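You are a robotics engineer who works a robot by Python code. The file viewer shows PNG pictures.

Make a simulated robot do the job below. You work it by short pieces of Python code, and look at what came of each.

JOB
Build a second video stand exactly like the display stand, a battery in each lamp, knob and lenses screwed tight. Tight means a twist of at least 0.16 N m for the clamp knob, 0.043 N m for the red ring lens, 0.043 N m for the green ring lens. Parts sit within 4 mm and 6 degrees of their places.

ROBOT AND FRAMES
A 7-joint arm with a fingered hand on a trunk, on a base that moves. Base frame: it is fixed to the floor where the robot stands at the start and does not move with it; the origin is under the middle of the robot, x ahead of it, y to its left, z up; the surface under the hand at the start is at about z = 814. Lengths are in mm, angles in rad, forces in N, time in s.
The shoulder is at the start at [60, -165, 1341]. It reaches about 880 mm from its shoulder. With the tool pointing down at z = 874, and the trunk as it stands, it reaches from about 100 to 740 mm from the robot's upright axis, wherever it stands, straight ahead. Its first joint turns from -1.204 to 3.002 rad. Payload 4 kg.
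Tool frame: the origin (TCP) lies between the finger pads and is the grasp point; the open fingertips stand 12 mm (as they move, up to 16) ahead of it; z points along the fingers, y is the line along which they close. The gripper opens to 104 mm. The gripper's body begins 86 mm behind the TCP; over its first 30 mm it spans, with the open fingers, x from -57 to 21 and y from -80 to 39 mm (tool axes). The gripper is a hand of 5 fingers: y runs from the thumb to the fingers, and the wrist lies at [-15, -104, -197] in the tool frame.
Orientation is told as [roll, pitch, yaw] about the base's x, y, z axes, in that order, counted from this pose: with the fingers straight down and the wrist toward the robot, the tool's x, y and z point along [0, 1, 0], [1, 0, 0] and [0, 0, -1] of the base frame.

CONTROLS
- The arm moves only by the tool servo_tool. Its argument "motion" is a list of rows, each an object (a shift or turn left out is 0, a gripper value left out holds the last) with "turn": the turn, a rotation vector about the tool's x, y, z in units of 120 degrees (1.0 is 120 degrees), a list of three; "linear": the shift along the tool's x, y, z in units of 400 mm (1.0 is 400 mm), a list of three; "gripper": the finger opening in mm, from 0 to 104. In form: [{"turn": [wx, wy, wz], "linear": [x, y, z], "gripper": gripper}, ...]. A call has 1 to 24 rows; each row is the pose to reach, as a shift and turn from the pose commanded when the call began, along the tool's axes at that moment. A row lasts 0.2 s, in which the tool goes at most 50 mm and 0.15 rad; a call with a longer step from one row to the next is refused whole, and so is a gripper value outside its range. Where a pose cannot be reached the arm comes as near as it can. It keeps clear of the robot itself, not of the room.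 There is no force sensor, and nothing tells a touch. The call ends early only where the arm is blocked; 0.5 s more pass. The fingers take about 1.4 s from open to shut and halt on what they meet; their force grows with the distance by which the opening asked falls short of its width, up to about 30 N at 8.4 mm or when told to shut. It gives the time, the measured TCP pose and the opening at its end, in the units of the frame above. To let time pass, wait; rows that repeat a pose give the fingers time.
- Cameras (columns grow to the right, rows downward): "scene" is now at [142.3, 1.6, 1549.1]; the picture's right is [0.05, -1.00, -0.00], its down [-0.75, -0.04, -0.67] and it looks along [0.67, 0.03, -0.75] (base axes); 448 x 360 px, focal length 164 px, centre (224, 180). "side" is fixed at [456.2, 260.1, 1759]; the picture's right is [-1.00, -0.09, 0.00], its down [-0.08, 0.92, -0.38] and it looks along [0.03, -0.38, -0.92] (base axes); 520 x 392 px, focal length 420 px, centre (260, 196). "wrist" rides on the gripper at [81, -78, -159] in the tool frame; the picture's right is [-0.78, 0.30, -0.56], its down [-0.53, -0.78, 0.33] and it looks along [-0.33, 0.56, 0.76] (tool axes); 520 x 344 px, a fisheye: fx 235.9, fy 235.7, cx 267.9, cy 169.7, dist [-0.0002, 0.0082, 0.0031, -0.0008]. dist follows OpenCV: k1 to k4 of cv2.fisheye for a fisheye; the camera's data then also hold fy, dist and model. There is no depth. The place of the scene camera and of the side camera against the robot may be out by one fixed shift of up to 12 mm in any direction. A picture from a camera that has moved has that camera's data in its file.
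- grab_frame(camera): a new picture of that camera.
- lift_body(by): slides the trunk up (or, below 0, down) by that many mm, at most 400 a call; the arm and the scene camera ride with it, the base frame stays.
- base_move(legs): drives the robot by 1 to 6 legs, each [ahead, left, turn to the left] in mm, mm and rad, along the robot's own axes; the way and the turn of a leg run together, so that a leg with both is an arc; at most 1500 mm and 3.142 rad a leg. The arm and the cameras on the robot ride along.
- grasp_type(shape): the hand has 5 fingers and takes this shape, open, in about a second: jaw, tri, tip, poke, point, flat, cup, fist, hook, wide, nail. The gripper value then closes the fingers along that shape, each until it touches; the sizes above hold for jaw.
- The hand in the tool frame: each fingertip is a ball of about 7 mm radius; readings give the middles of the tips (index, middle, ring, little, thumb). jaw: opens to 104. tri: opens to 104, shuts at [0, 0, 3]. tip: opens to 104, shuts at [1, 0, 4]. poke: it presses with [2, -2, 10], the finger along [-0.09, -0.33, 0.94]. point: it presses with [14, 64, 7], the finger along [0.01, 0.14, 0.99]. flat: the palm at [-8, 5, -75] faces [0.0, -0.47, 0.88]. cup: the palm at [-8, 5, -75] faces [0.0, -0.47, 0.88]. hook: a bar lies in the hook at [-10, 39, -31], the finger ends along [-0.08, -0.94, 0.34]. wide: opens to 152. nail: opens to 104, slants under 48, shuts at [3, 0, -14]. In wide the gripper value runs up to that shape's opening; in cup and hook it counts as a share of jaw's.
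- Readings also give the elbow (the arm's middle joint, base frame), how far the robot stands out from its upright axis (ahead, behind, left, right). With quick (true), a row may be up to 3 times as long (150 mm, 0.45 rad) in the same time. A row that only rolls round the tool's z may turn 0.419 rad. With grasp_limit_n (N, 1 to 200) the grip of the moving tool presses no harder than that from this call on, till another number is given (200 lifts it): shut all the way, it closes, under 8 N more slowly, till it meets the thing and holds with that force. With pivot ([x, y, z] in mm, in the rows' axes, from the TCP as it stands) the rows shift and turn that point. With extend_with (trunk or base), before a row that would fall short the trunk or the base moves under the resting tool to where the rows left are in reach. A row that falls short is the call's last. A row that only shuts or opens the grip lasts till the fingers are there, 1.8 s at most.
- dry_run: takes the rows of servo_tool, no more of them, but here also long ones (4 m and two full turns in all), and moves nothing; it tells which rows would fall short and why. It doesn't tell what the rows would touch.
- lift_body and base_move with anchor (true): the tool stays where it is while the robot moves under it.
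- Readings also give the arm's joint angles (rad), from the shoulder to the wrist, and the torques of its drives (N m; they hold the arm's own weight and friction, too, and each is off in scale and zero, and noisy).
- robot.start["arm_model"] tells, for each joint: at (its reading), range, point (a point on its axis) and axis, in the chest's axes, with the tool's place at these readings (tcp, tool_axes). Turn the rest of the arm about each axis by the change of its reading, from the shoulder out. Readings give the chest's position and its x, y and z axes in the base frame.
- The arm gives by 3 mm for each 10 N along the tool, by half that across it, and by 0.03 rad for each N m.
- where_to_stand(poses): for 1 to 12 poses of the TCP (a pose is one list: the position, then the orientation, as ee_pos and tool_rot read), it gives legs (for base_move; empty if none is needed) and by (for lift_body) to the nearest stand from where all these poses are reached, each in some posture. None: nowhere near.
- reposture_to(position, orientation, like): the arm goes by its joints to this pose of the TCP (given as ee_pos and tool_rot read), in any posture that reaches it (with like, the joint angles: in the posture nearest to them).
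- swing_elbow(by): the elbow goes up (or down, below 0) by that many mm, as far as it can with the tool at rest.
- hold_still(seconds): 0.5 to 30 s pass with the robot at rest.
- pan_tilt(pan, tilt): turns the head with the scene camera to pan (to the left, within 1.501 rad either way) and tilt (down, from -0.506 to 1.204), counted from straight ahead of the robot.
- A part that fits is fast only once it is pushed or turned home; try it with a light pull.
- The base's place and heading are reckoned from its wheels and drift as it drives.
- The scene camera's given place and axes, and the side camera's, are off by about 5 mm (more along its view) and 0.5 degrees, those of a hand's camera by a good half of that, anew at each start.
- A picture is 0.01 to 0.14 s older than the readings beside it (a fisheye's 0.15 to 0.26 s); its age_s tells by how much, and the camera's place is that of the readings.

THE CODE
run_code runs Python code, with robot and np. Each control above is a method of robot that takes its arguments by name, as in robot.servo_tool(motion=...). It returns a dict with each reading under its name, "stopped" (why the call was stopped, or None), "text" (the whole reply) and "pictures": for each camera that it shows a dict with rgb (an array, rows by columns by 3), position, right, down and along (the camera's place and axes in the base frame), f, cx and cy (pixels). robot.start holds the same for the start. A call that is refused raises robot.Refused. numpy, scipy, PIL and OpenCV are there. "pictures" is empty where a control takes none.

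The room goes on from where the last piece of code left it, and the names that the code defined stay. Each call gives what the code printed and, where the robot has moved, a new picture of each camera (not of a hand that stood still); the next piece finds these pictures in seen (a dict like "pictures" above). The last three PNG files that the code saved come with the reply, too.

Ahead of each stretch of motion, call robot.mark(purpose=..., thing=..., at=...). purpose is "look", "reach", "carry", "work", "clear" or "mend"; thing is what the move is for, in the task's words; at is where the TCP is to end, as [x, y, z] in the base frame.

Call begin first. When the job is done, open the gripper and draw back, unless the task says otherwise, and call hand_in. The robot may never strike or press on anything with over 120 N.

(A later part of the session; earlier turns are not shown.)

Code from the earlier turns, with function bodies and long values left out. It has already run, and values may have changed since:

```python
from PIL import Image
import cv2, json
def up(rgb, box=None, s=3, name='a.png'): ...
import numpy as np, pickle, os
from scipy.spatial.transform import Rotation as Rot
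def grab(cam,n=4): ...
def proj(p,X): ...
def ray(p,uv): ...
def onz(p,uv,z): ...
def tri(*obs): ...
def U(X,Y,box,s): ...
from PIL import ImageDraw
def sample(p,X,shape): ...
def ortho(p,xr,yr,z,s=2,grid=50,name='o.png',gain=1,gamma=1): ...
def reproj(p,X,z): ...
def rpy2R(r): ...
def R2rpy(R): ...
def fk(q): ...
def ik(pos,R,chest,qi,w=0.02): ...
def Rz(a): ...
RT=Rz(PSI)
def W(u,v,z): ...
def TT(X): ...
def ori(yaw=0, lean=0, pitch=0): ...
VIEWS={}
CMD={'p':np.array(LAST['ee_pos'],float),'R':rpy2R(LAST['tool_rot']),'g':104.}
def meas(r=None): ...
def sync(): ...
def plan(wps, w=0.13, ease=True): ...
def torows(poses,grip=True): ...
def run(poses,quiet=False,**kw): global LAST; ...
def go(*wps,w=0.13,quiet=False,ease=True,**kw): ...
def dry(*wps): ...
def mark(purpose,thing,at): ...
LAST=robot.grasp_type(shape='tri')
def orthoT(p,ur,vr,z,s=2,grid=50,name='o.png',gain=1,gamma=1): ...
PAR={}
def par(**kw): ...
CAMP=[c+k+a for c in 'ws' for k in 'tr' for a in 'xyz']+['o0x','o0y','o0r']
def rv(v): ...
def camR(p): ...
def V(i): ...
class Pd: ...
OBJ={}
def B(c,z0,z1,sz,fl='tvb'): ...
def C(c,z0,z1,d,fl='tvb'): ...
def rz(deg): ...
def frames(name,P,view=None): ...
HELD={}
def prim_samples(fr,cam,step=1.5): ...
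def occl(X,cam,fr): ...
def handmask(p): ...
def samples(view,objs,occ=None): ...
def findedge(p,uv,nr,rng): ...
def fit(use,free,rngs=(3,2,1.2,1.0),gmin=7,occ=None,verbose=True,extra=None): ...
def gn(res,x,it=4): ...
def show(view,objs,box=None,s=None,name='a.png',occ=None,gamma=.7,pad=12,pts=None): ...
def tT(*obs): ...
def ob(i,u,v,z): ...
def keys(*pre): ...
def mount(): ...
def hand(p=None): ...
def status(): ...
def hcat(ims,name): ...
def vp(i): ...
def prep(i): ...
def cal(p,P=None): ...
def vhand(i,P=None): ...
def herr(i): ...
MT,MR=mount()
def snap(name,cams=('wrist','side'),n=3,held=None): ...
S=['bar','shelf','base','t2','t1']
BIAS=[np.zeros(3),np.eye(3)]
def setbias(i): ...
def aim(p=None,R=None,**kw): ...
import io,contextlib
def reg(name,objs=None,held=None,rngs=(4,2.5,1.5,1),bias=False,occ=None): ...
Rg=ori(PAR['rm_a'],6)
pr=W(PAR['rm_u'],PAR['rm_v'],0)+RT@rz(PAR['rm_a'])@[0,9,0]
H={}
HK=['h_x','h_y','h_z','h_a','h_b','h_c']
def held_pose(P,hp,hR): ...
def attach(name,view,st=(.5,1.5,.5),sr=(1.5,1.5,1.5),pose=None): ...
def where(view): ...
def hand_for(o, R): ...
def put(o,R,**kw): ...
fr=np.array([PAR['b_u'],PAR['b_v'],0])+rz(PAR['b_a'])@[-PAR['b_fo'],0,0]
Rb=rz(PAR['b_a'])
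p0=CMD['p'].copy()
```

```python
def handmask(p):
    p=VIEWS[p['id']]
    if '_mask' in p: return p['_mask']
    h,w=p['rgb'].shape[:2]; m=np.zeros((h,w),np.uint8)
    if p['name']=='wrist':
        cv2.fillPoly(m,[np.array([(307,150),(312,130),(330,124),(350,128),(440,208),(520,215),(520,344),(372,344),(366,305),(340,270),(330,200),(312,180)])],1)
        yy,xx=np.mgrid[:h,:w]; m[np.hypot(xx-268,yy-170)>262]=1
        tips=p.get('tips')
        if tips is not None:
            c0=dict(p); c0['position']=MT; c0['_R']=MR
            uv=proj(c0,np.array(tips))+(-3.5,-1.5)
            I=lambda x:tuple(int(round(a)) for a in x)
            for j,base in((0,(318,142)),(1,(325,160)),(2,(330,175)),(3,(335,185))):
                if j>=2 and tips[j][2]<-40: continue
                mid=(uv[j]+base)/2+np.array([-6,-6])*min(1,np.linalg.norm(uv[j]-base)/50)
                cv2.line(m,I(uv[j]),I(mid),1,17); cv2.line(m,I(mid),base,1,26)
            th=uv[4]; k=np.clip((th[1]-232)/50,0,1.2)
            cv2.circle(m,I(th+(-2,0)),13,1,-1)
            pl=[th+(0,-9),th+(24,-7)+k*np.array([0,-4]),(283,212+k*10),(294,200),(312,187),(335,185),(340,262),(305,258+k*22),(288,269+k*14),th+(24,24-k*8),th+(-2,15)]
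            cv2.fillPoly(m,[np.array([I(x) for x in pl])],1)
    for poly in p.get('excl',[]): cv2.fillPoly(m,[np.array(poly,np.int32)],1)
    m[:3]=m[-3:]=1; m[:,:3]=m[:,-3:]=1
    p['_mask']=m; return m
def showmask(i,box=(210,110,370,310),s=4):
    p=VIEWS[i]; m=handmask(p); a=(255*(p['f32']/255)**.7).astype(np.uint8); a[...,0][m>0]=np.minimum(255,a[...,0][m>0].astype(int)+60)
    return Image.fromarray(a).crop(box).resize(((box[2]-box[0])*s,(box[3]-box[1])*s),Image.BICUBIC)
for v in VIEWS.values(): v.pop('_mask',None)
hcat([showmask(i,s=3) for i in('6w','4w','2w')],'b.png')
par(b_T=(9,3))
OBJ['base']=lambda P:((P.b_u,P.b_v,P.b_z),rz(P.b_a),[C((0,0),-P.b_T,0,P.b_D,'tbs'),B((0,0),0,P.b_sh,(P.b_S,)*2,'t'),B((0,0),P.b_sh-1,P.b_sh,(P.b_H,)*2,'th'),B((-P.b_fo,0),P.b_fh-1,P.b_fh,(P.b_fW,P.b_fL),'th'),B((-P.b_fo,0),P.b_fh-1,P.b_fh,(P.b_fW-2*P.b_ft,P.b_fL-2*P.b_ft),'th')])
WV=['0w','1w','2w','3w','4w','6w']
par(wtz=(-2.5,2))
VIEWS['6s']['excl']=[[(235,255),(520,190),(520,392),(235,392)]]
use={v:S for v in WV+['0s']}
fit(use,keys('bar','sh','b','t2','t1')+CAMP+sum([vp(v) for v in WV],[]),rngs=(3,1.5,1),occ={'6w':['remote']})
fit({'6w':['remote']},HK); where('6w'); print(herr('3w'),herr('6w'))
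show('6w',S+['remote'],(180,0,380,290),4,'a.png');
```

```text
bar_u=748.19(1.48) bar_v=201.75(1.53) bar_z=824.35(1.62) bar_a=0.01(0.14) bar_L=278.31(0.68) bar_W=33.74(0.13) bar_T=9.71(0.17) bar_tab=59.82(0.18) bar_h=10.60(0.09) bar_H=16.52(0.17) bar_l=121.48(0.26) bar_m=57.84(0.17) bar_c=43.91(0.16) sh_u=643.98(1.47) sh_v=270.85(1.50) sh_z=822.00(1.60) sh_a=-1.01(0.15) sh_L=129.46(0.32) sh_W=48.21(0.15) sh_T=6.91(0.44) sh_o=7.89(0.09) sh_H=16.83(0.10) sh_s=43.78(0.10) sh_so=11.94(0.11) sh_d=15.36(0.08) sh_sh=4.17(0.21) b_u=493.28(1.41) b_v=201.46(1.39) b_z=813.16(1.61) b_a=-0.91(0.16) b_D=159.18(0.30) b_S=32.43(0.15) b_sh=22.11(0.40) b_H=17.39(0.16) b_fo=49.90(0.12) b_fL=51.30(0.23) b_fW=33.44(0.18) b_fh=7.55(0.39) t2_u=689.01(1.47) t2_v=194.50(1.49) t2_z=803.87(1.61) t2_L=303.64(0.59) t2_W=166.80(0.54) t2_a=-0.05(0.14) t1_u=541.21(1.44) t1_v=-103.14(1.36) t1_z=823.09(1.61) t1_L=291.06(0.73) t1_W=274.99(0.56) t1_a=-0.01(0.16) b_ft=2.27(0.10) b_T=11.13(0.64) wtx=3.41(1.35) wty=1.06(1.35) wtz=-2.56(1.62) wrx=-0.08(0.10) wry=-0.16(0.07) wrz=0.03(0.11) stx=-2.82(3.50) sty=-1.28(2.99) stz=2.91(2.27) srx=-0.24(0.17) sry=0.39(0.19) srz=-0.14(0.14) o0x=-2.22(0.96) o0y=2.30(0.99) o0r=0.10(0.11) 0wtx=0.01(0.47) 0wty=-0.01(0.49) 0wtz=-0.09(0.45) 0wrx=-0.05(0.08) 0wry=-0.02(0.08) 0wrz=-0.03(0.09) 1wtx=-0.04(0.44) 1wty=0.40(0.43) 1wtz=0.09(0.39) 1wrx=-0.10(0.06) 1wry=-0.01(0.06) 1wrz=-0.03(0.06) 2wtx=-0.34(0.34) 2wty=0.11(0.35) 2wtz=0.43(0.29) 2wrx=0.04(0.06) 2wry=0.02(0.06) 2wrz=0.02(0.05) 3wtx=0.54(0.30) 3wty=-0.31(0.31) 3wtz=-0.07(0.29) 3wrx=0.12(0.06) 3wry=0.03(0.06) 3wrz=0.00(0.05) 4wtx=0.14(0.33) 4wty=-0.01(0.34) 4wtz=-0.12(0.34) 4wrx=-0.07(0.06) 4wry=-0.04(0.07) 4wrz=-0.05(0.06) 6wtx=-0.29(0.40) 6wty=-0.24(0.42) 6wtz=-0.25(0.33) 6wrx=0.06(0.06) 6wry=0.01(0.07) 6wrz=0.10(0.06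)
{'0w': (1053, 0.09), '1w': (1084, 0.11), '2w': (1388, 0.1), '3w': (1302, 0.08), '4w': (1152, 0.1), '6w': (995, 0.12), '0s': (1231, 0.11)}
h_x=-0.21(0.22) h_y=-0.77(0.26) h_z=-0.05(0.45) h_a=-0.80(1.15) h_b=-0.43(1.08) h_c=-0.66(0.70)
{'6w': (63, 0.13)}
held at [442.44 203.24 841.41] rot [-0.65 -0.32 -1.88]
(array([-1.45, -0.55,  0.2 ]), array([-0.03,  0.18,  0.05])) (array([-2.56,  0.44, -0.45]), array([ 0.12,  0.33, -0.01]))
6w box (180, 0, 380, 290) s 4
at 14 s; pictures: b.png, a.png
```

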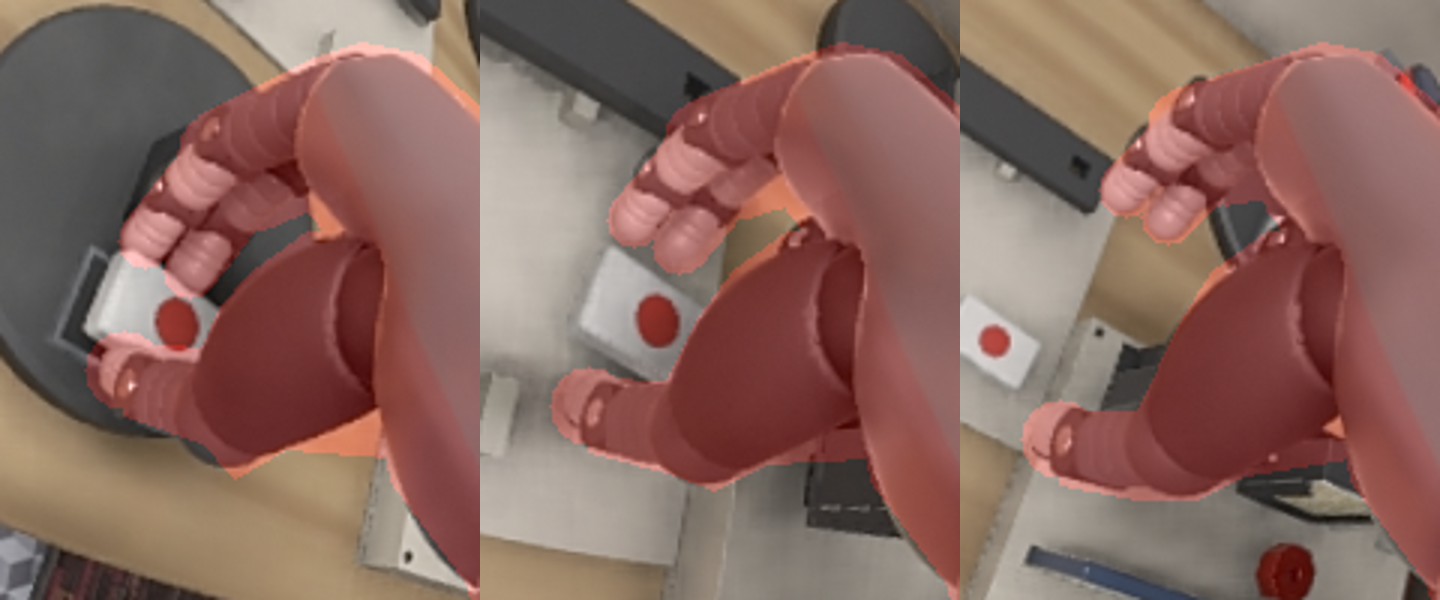

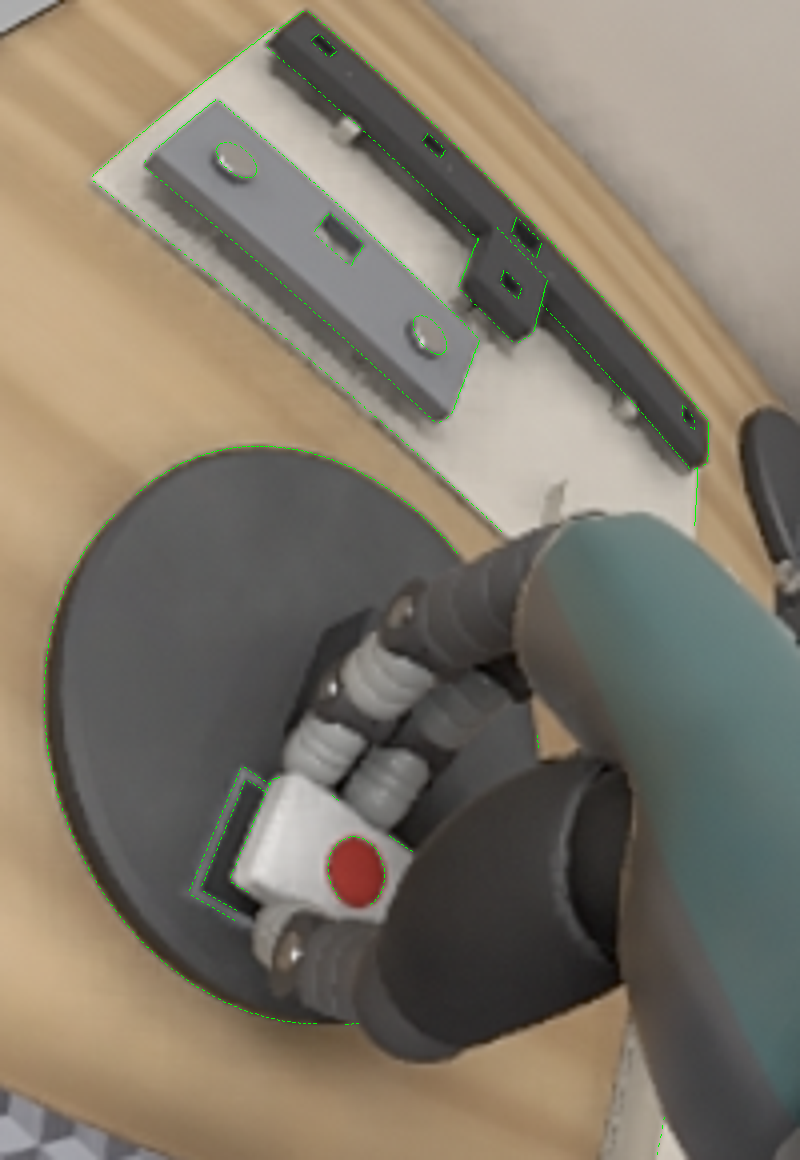

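```python
PAR['h_a']=PAR['h_b']=0; setbias('6w')
fr=np.array([PAR['b_u'],PAR['b_v'],0])+rz(PAR['b_a'])@[-PAR['b_fo'],0,0]; Rb=rz(PAR['b_a'])
go(put(fr+[0,0,835],Rb,v=6),put(fr+[0,0,827.5],Rb,v=3))
reg('7',held='remote',occ=['remote']); fit({'7w':['remote']},HK); where('7w'); print(fr,LAST['fingertips'])
show('7w',S+['remote'],(200,150,320,280),9,'a.png');
```

```text
t 14.9 T [443.86 212.24 837.15] err [-1.99 -0.14  6.17] [ 0.29 -0.57 -0.27] ee-err [-1.5  -0.51  5.92] open 22.7 tq [5.69, -0.33, 0.35, 3.21, 0.36, 0.36, 0.12] 
7 hand [444.67 213.2  836.49] err [-1.18  0.82  5.51] [ 0.37 -0.48 -0.16] corr [-0.46 -0.74  0.21  0.08 -0.2  -0.03] {'7w': (994, 0.13)}
h_x=-0.19(0.22) h_y=-1.62(0.26) h_z=-0.09(0.46) h_a=-0.86(1.16) h_b=-1.28(1.12) h_c=-1.04(0.71)
{'7w': (65, 0.16)}
held at [443.92 202.68 833.44] rot [-0.61 -2.08 -1.46]
[443.39 202.26   0.  ] [[8.0, 18.5, 2.8], [-9.1, 16.7, 4.2], [-25.2, -3.8, -66.2], [-37.2, -4.6, -70.5], [-0.6, -19.8, 3.6]]
7w box (200, 150, 320, 280) s 9
at 15 s; pictures: scene, wrist, side, a.png
```

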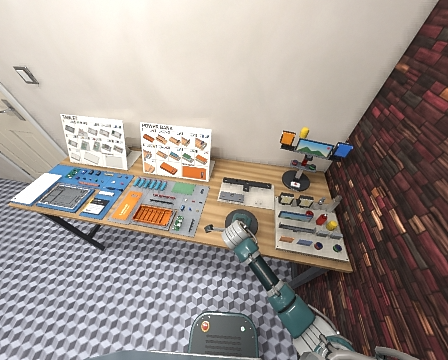

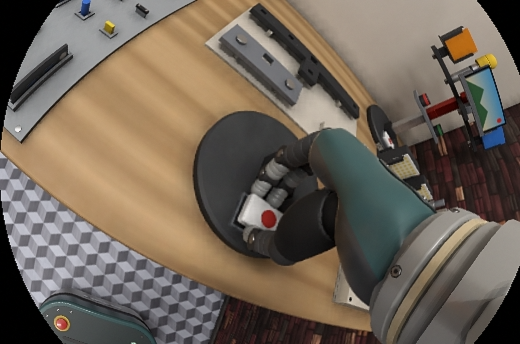

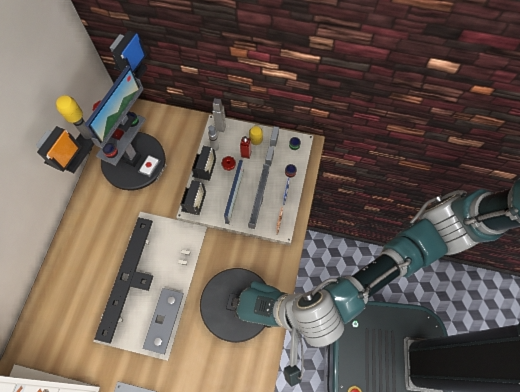

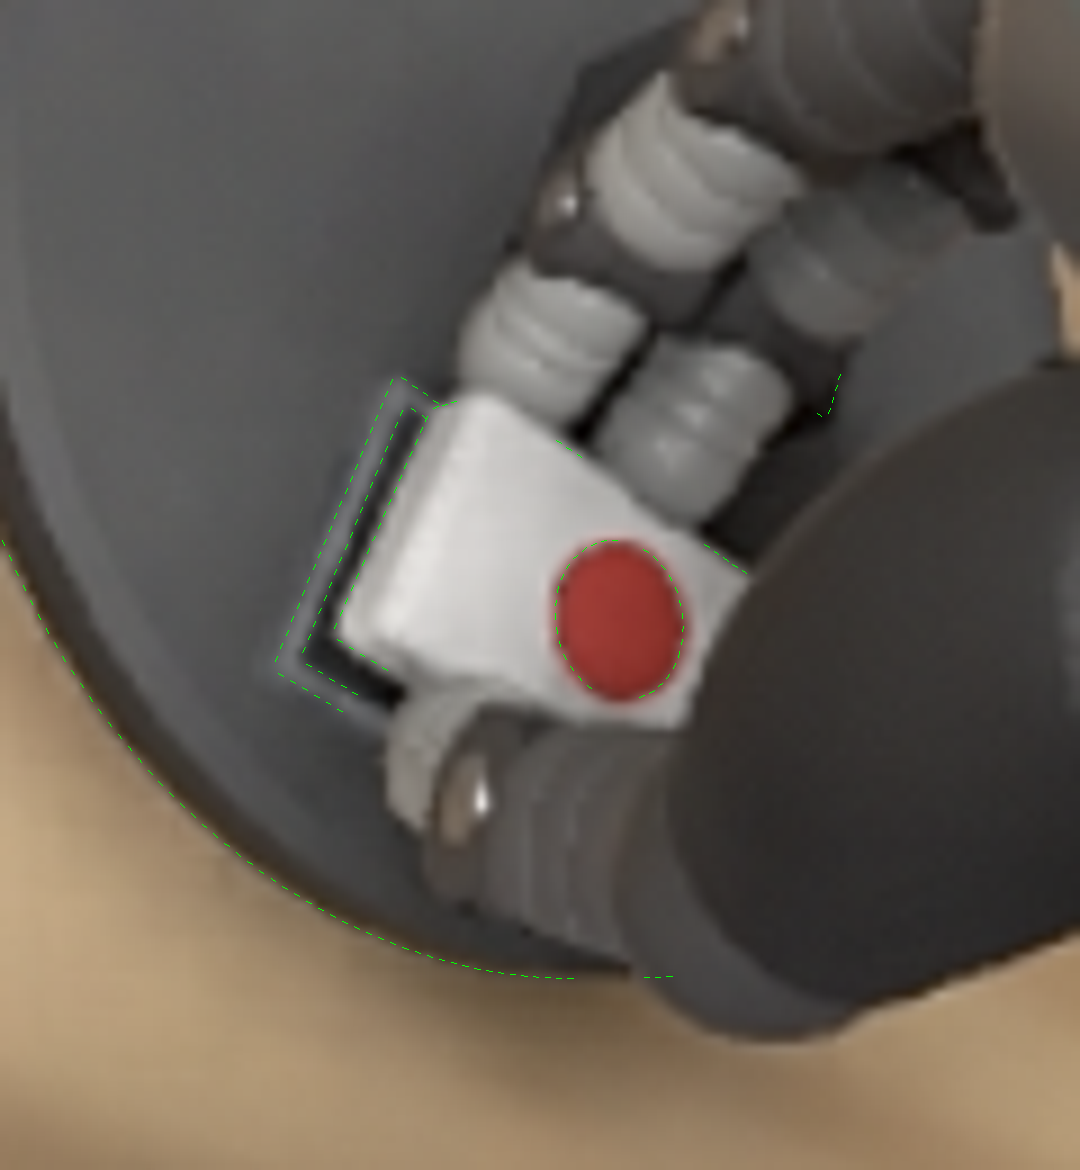

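```python
p0=CMD['p'].copy()
mark('clear','remote',p0+[0,0,45])
go(dict(p=p0+[0,0,5.0]+W(-.2,-.5,0),v=5),quiet=True)
CMD['g']=22.
run([(CMD['p'],CMD['R'],30.),(CMD['p']+[0,0,2],CMD['R'],31.)])
go(dict(p=p0+[0,0,45],g=40))
HELD.clear(); reg('8')
par(rm_u=(fr[0],2),rm_v=(fr[1],2),rm_z=(826,2),rm_a=(PAR['b_a'],2))
fit({'8w':['remote']},['rm_u','rm_v','rm_a'],occ=['base'])
show('8w',S+['remote'],(170,170,320,300),8,'a.png');
```

```text
t 16.9 T [444.08 212.12 838.45] err [-1.57  0.24  0.47] [ 0.21  0.11 -0.27] ee-err [-3.22  0.73  0.32] open 31.5 tq [9.45, -1.1, 1.46, 5.83, -0.67, 0.78, 0.08] 
t 18.0 T [446.08 213.16 876.29] err [0.22 0.77 0.31] [ 0.26  0.25 -0.19] ee-err [0.38 0.55 0.42] open 39.7 tq [9.55, -1.26, 1.31, 5.95, -0.4, 0.52, 0.01] 
8 hand [445.24 212.92 876.73] err [-0.62  0.53  0.74] [ 0.31  0.21 -0.24] corr [ 0.13  0.66 -0.72 -0.03 -0.01  0.05] {'8w': (1065, 0.14)}
rm_u=444.34(0.12) rm_v=202.17(0.15) rm_a=-0.71(0.64)
{'8w': (94, 0.15)}
8w box (170, 170, 320, 300) s 8
at 18 s; pictures: scene, wrist, side, a.png
```

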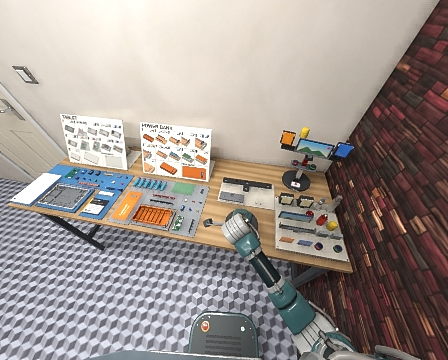

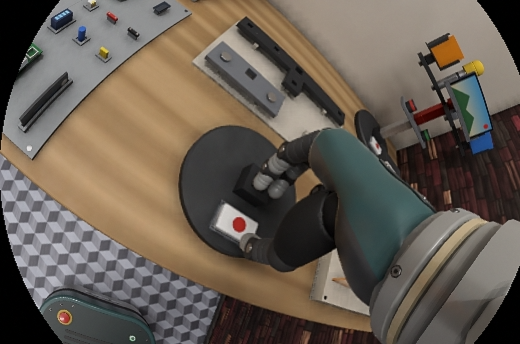

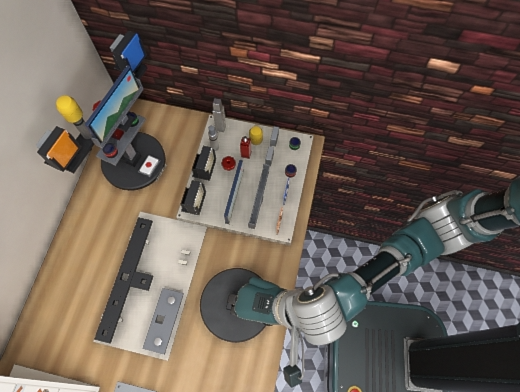

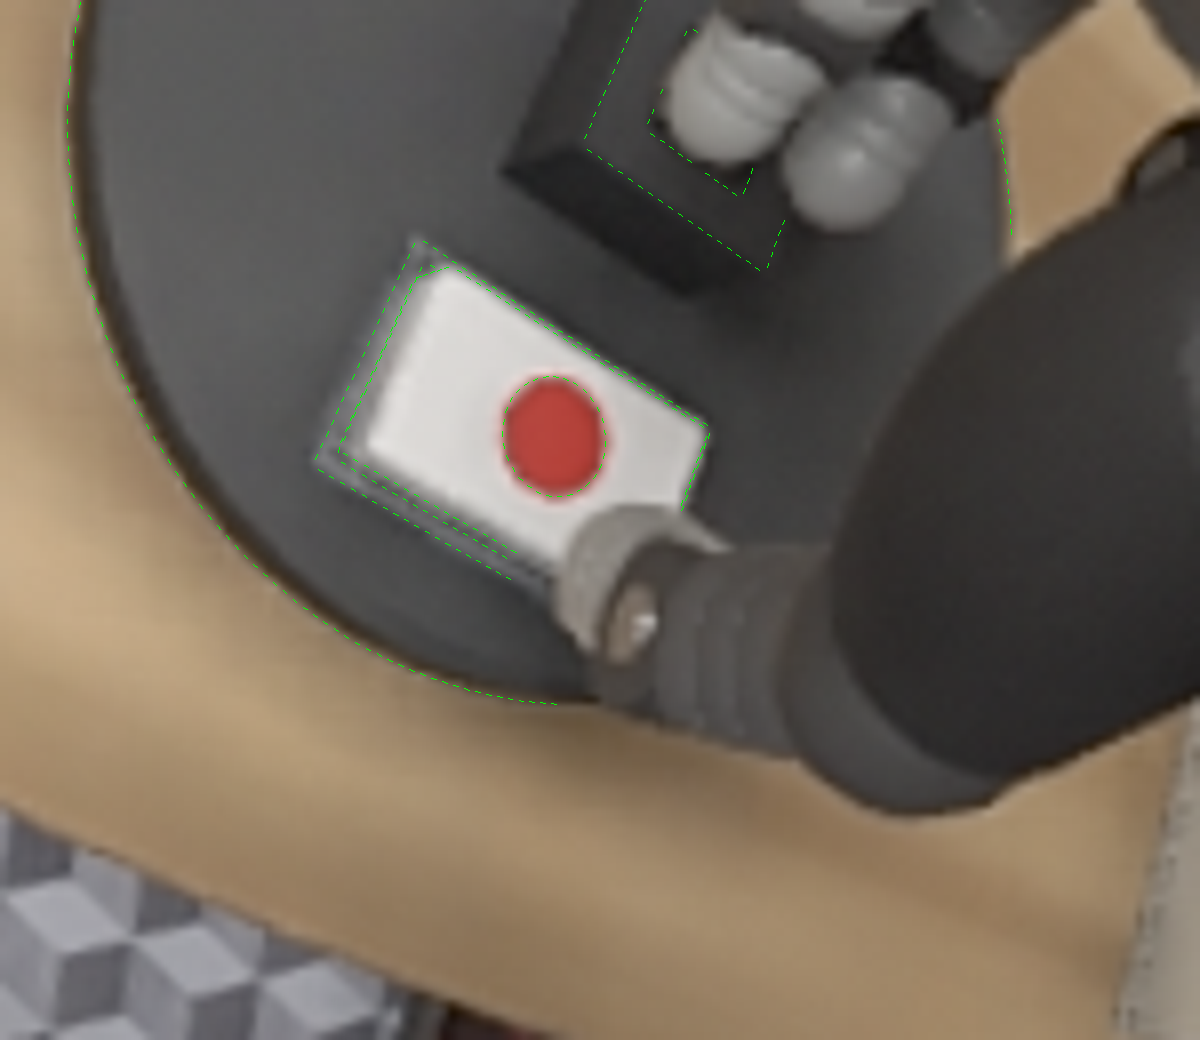

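```python
def crop(i,box,s,rot=0,gamma=.7):
    p=VIEWS[i]; im=Image.fromarray((255*(p['f32']/255)**gamma).astype(np.uint8)).crop(box); im=im.resize((im.width*s,im.height*s),Image.BICUBIC)
    return im.rotate(rot,Image.BICUBIC,expand=True) if rot else im
def vplane(i,o,a,hr,zr,s=4,grid=20,gamma=.7):
    # picture mapped on the upright plane through o (table uv), whose right is at angle a (0: facing the robot)
    p=V(i); d=rz(a)@[0,-1,0]; hs=np.arange(hr[0],hr[1],1/s)+.5/s; zs=np.arange(zr[1],zr[0],-1/s)-.5/s
    X=(np.array([o[0],o[1],0])+hs[None,:,None]*d+zs[:,None,None]*np.array([0,0,1.]))@RT.T
    im=Image.fromarray((255*np.clip(sample(p,X,X.shape[:2])/255,0,1)**gamma).astype(np.uint8)); dr=ImageDraw.Draw(im,'RGBA')
    for x in np.arange(np.ceil(zr[0]/grid)*grid,zr[1],grid): dr.line([(0,(zr[1]-x)*s),(im.width,(zr[1]-x)*s)],fill=(0,255,255,60)); dr.text((2,(zr[1]-x)*s),'%g'%x,fill=(255,255,0))
    for y in np.arange(np.ceil(hr[0]/grid)*grid,hr[1],grid): dr.line([((y-hr[0])*s,0),((y-hr[0])*s,im.height)],fill=(0,255,255,60)); dr.text(((y-hr[0])*s+2,2),'%g'%y,fill=(255,255,0))
    return im
par(d_u=828,d_v=-82,d_a=-10,d_z=PAR['b_z'])
OBJ['dbase']=lambda P:((P.d_u,P.d_v,P.d_z),rz(P.d_a),[C((0,0),-P.b_T,0,P.b_D,'tbs'),B((-P.b_fo,0),3,P.d_rz,(P.rm_W,P.rm_L),'t'),C((-P.b_fo,0),P.d_rz,P.d_rz+P.rm_oz,P.rm_d,'t')])
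par(d_rz=13)
fit({v:['dbase'] for v in('0w','8s','6w','8w')},keys('d'),rngs=(4,3,2,1))
o=(PAR['d_u'],PAR['d_v'])
hcat([vplane('3w',o,PAR['d_a'],(-170,170),(800,1180),4)],'a.png')
hcat([vplane('8w',o,PAR['d_a'],(-170,170),(800,1180),4)],'b.png')
show('8s',['dbase'],(90,90,310,250),6,'c.png');
```

```text
d_u=832.79(0.30) d_v=-82.57(0.27) d_a=-12.43(0.42) d_z=814.13(0.40) d_rz=12.66(0.41)
{'0w': (124, 0.15), '8s': (151, 0.19), '6w': (147, 0.38), '8w': (106, 0.38)}
8s box (90, 90, 310, 250) s 6
at 18 s; pictures: a.png, b.png, c.png
```

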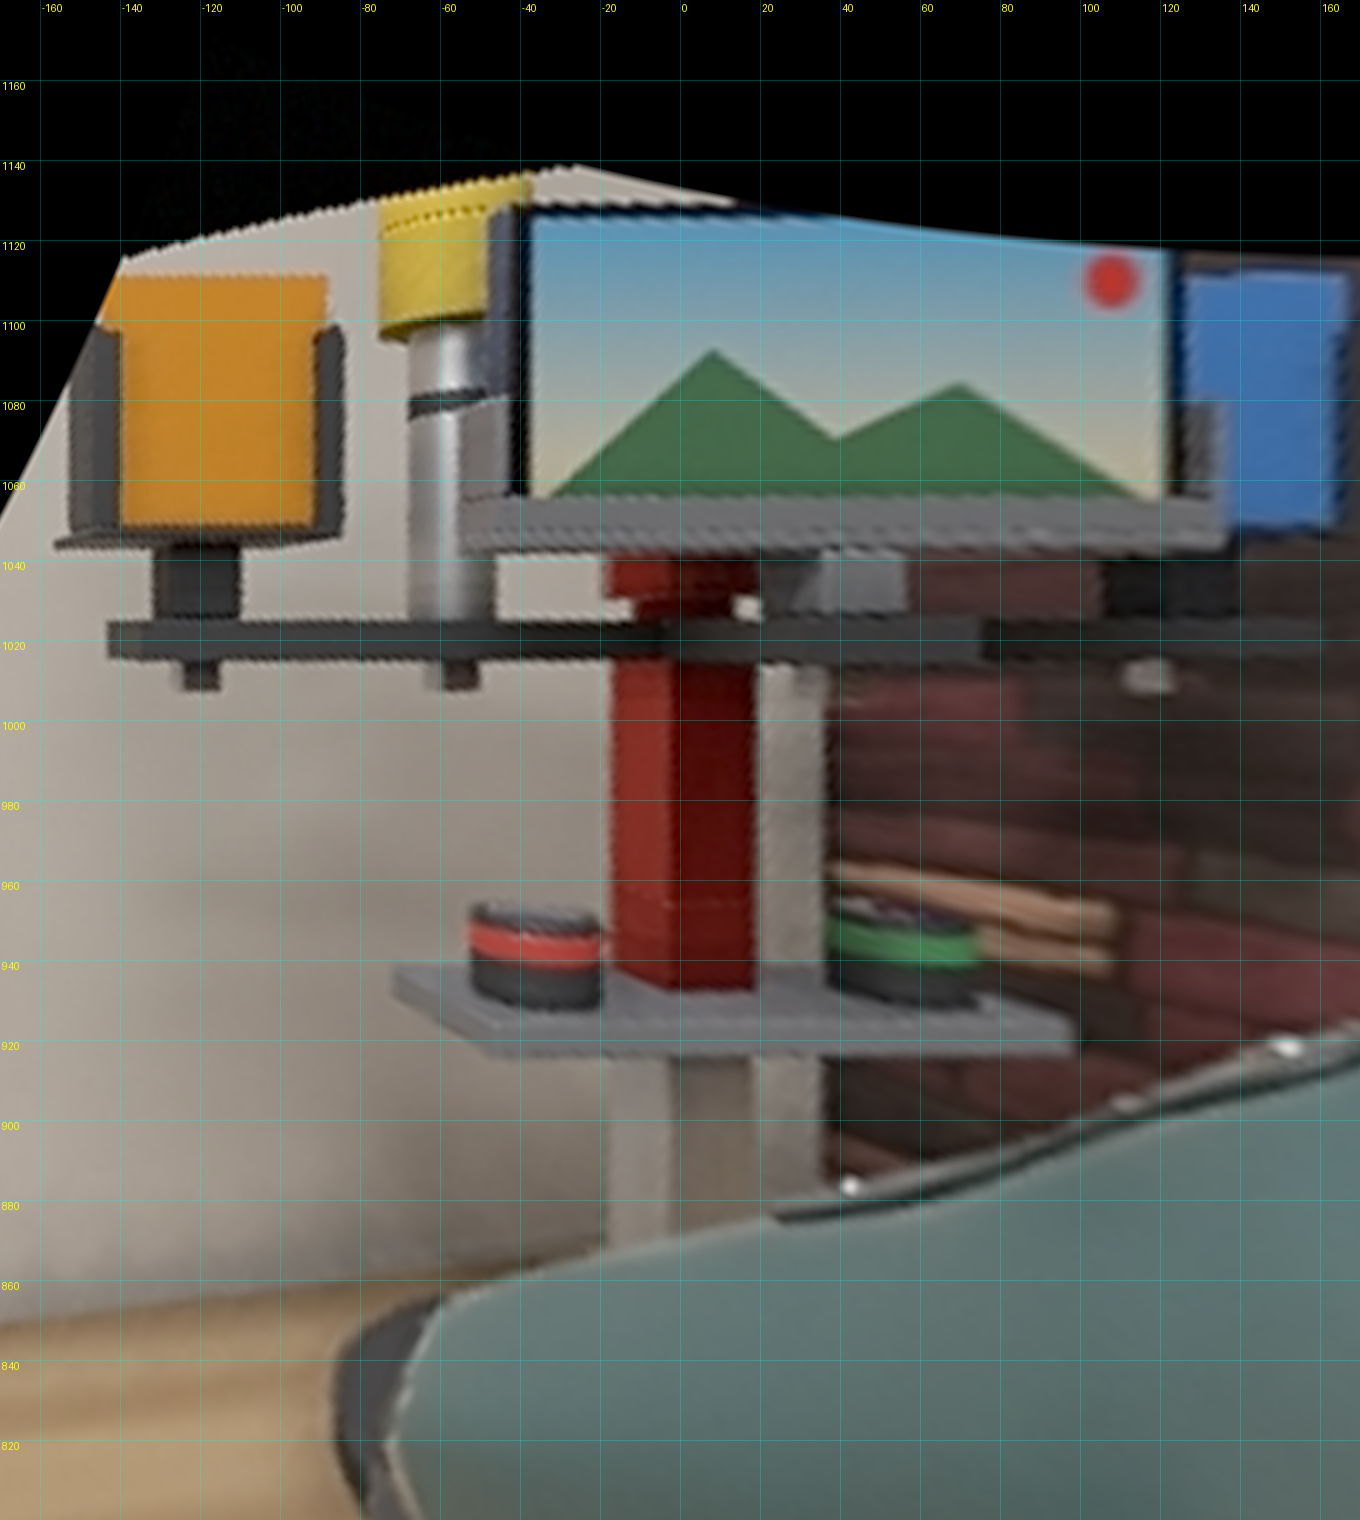

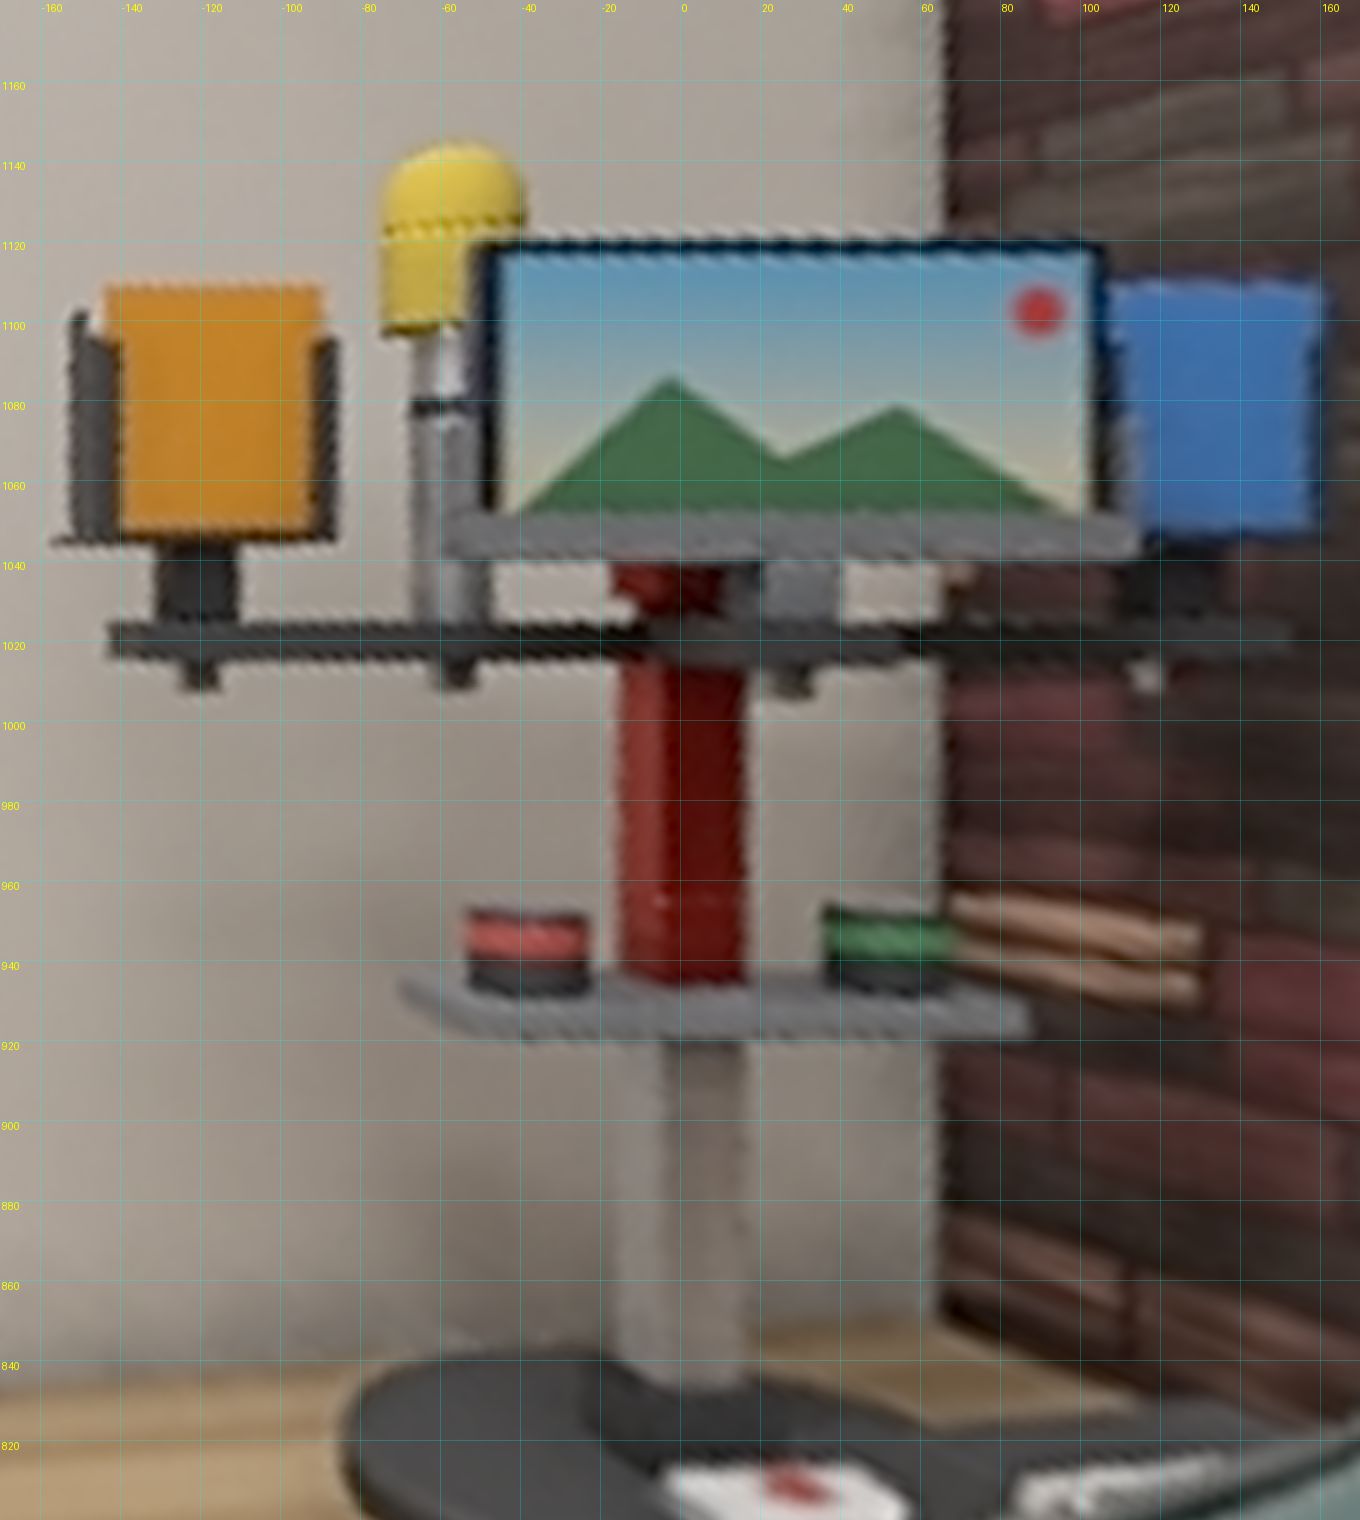

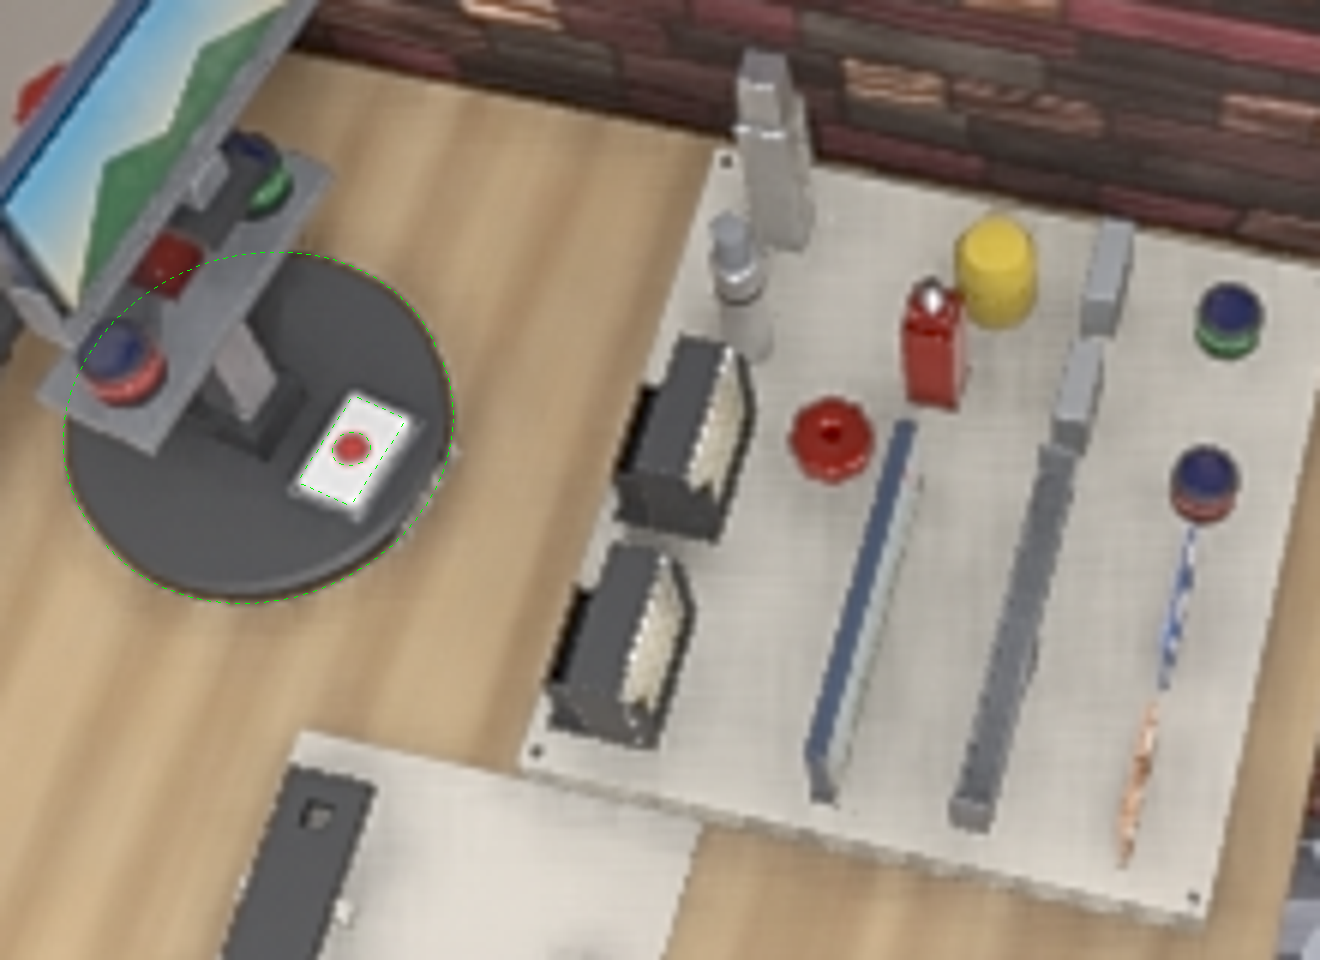

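```python
par(c_u=643,c_v=-214,c_z=915,c_a=(0,1.5),c_S=(22,1.5),c_s=(16,1),c_h=(28,4),c_L=(91.5,1),c_p=(18,1))
OBJ['col']=lambda P:((P.c_u,P.c_v,P.c_z),rz(P.c_a),[B((0,0),-P.c_L,0,(P.c_S,)*2,'tv'),B((0,0),0,P.c_h,(P.c_s,)*2,'tv')])
par(r_u=560,r_v=-155,r_z=(904,3),r_a=(0,1.5),r_S=(22,1.5),r_s=(16,1),r_h=(9,2),r_L=(81,1),r_d=(9,1.5),r_t=(22,4))
OBJ['red']=lambda P:((P.r_u,P.r_v,P.r_z),rz(P.r_a),[B((0,0),-P.r_L,0,(P.r_S,)*2,'tvb'),B((0,0),0,P.r_h,(P.r_s,)*2,'tv'),C((0,0),P.r_h,P.r_t,P.r_d,'tv')])
par(m_u=640,m_v=-157,m_z=(823,1),m_a=(0,1.5),m_D=(18,1.5),m_L=(74,3),m_d=(11,1.5),m_t=(96,4))
OBJ['mic']=lambda P:((P.m_u,P.m_v,P.m_z),rz(P.m_a),[C((0,0),0,P.m_L,P.m_D,'tvb'),C((0,0),P.m_L,P.m_t,P.m_d,'tv')])
par(lr_u=443,lr_v=-129,lr_z=(823,1),lg_u=448,lg_v=-206,lg_z=(823,1),l_D=(26,1),l_H=(20,2))
OBJ['lensR']=lambda P:((P.lr_u,P.lr_v,P.lr_z),np.eye(3),[C((0,0),0,P.l_H,P.l_D,'tvbs')])
OBJ['lensG']=lambda P:((P.lg_u,P.lg_v,P.lg_z),np.eye(3),[C((0,0),0,P.l_H,P.l_D,'tvbs')])
T1=['col','red','mic','lensR','lensG']
fit({'8s':S},['stx','sty'],rngs=(1.5,1))
hcat([show('8s',T1,(195,90,310,190),6,None),show('1w',T1,(265,240,345,344),6,None)],'a.png')
show('0w',T1,(180,190,290,320),9,'b.png')
print(LAST['elbow'],TT(LAST['elbow']))
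for p,uvs in ((V('8s'),[U(410,0,(30,20),8),U(670,510,(30,20),8)]),):
    for uv in uvs: d=TT(ray(p,uv)); print(TT(p['position']),d[1]/d[0])
p=V('3w'); X=np.array([PAR['d_u'],PAR['d_v'],0])+rz(PAR['d_a'])@[0,-36,980]; d=X-TT(p['position']); print(TT(p['position']),d[1]/d[0])
p=V('8w'); X=np.array([PAR['d_u'],PAR['d_v'],0])+rz(PAR['d_a'])@[0,-66,980]; d=X-TT(p['position']); print(TT(p['position']),d[1]/d[0])
```

```text
stx=-2.87(0.09) sty=-1.32(0.11)
{'8s': (1154, 0.12)}
8s box (195, 90, 310, 190) s 6
1w box (265, 240, 345, 344) s 6
0w box (180, 190, 290, 320) s 9
[119.3, -29.7, 1010.3] [ 122.23  -13.23 1010.3 ]
[ 420.    317.98 1756.82] -1.121533227818236
[ 420.    317.98 1756.82] -1.1238860350965287
[ 577.02  199.02 1021.91] -1.2771247836517396
[ 367.35  308.32 1030.68] -1.0090943506022236
at 18 s; pictures: a.png, b.png
```

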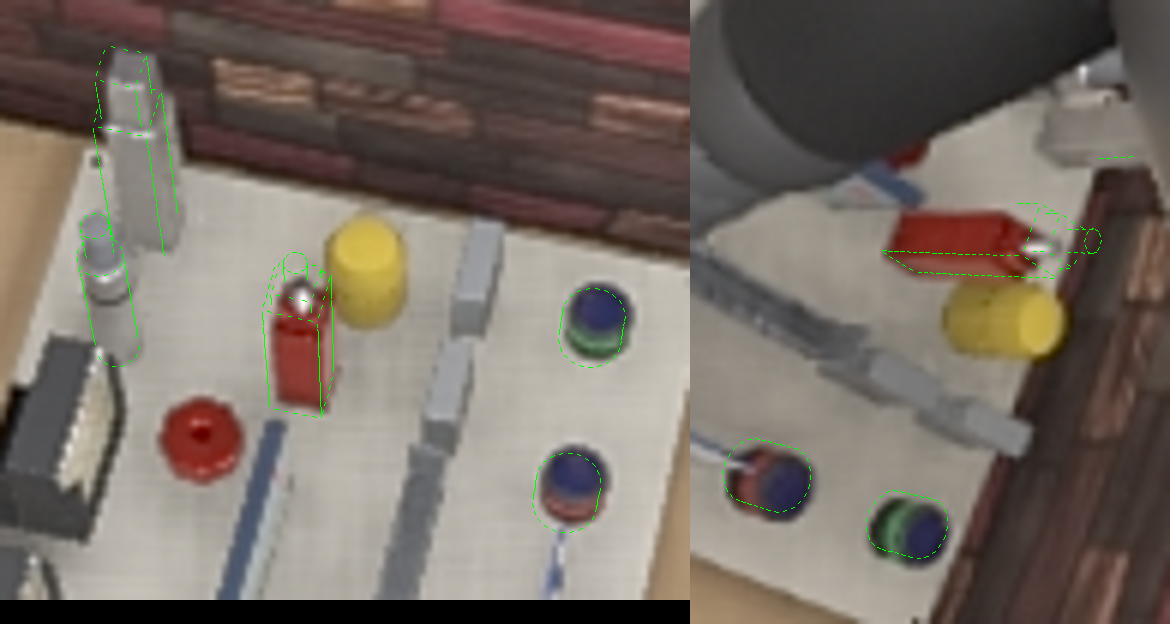

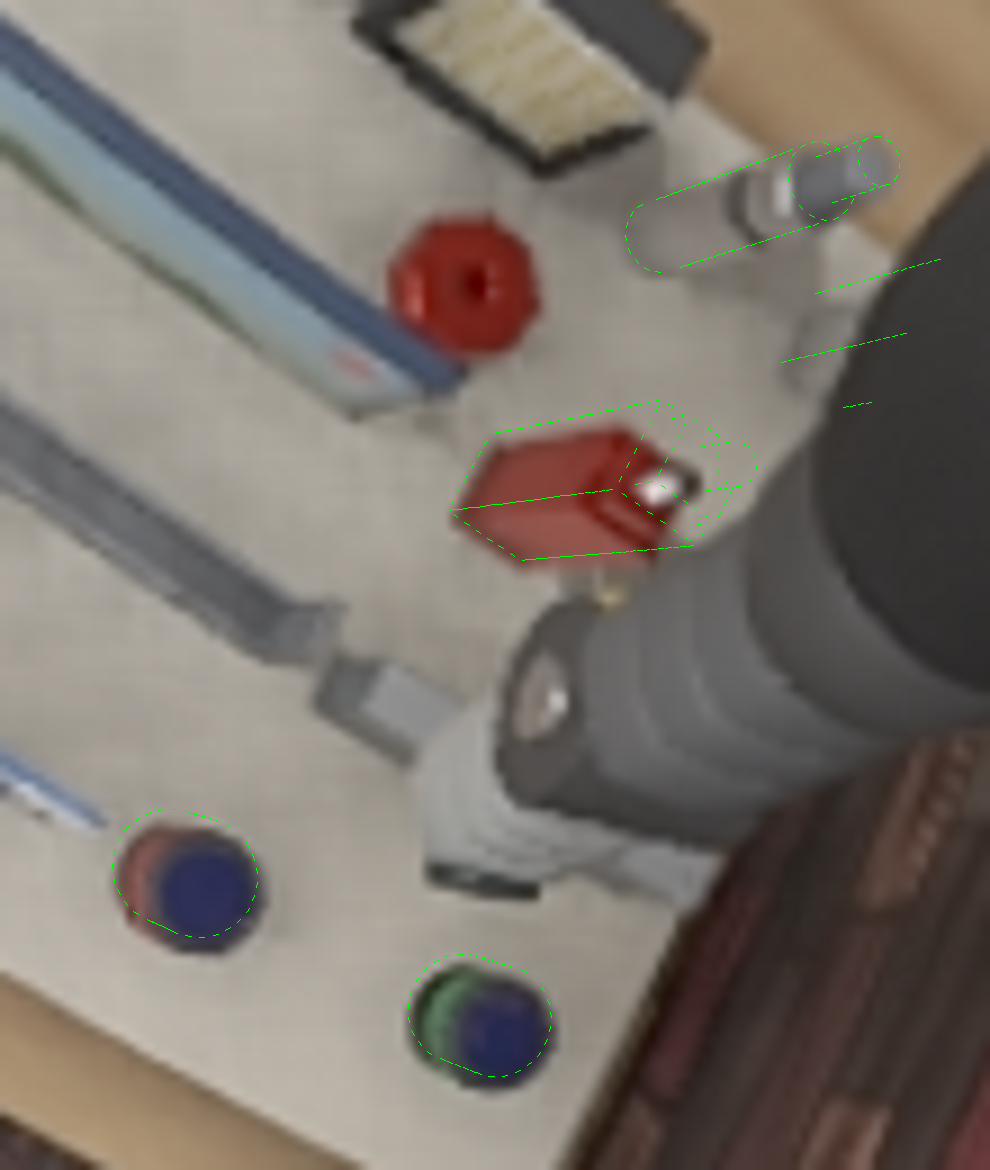

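```python
par(r_u=558.5,r_v=-156.5,r_z=(886,4),r_L=(63,4),c_u=640,c_v=-215,lr_u=440.5,lr_v=-130.5,lg_u=446,lg_v=-207.5)
OBJ['red']=lambda P:((P.r_u,P.r_v,P.r_z),rz(P.r_a),[B((0,0),P.t1_z-P.r_z,0,(P.r_S,)*2,'tvb'),B((0,0),0,P.r_h,(P.r_s,)*2,'tv'),C((0,0),P.r_h,P.r_t,P.r_d,'tv')])
fit({'8s':T1,'1w':['red','lensR','lensG'],'0w':['red','mic','lensR','lensG']},[k for k in keys('c','r','m','lr','lg','l') if k not in('r_L','c_L','c_p')],rngs=(2.5,1.5,1))
hcat([show('8s',T1,(195,90,310,190),6,None),show('1w',T1,(265,240,345,344),6,None)],'a.png')
Rc=ori(0,20)
hov=W(PAR['c_u']-8,PAR['c_v']+40,985)
dry(dict(p=W(500,100,990),R=ori(0,10)),dict(p=hov,R=Rc),dict(p=W(PAR['c_u'],PAR['c_v'],905),R=Rc))
```

```text
c_u=639.22(2.14) c_v=-216.09(5.18) c_z=914.37(8.10) c_a=-0.29(1.23) c_S=21.54(0.55) c_s=15.85(0.55) c_h=26.43(1.94) r_u=558.19(0.29) r_v=-157.06(0.47) r_z=884.58(1.01) r_a=0.15(0.92) r_S=21.65(0.31) r_s=15.68(0.46) r_h=8.23(0.91) r_d=5.57(0.45) r_t=22.40(0.87) m_u=639.06(0.42) m_v=-157.14(0.53) m_z=822.80(0.89) m_a=-0.00(1.50) m_D=18.85(0.47) m_L=75.15(1.58) m_d=13.41(0.49) m_t=93.76(1.17) lr_u=440.40(0.19) lr_v=-132.13(0.52) lr_z=823.30(0.83) lg_u=445.25(0.21) lg_v=-208.56(0.70) lg_z=823.53(0.87) l_D=27.21(0.28) l_H=19.21(0.82)
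{'8s': (343, 0.2), '1w': (138, 0.16), '0w': (273, 0.2)}
8s box (195, 90, 310, 190) s 6
1w box (265, 240, 345, 344) s 6
every row is in reach
fingertips at the last pose, as now bent (base frame): [[630.0, -297.0, 898.0], [629.0, -313.0, 904.0], [596.0, -303.0, 967.0], [593.0, -312.0, 977.0], [575.0, -297.0, 902.0]]
at 18 s; pictures: scene, wrist, side, a.png
```

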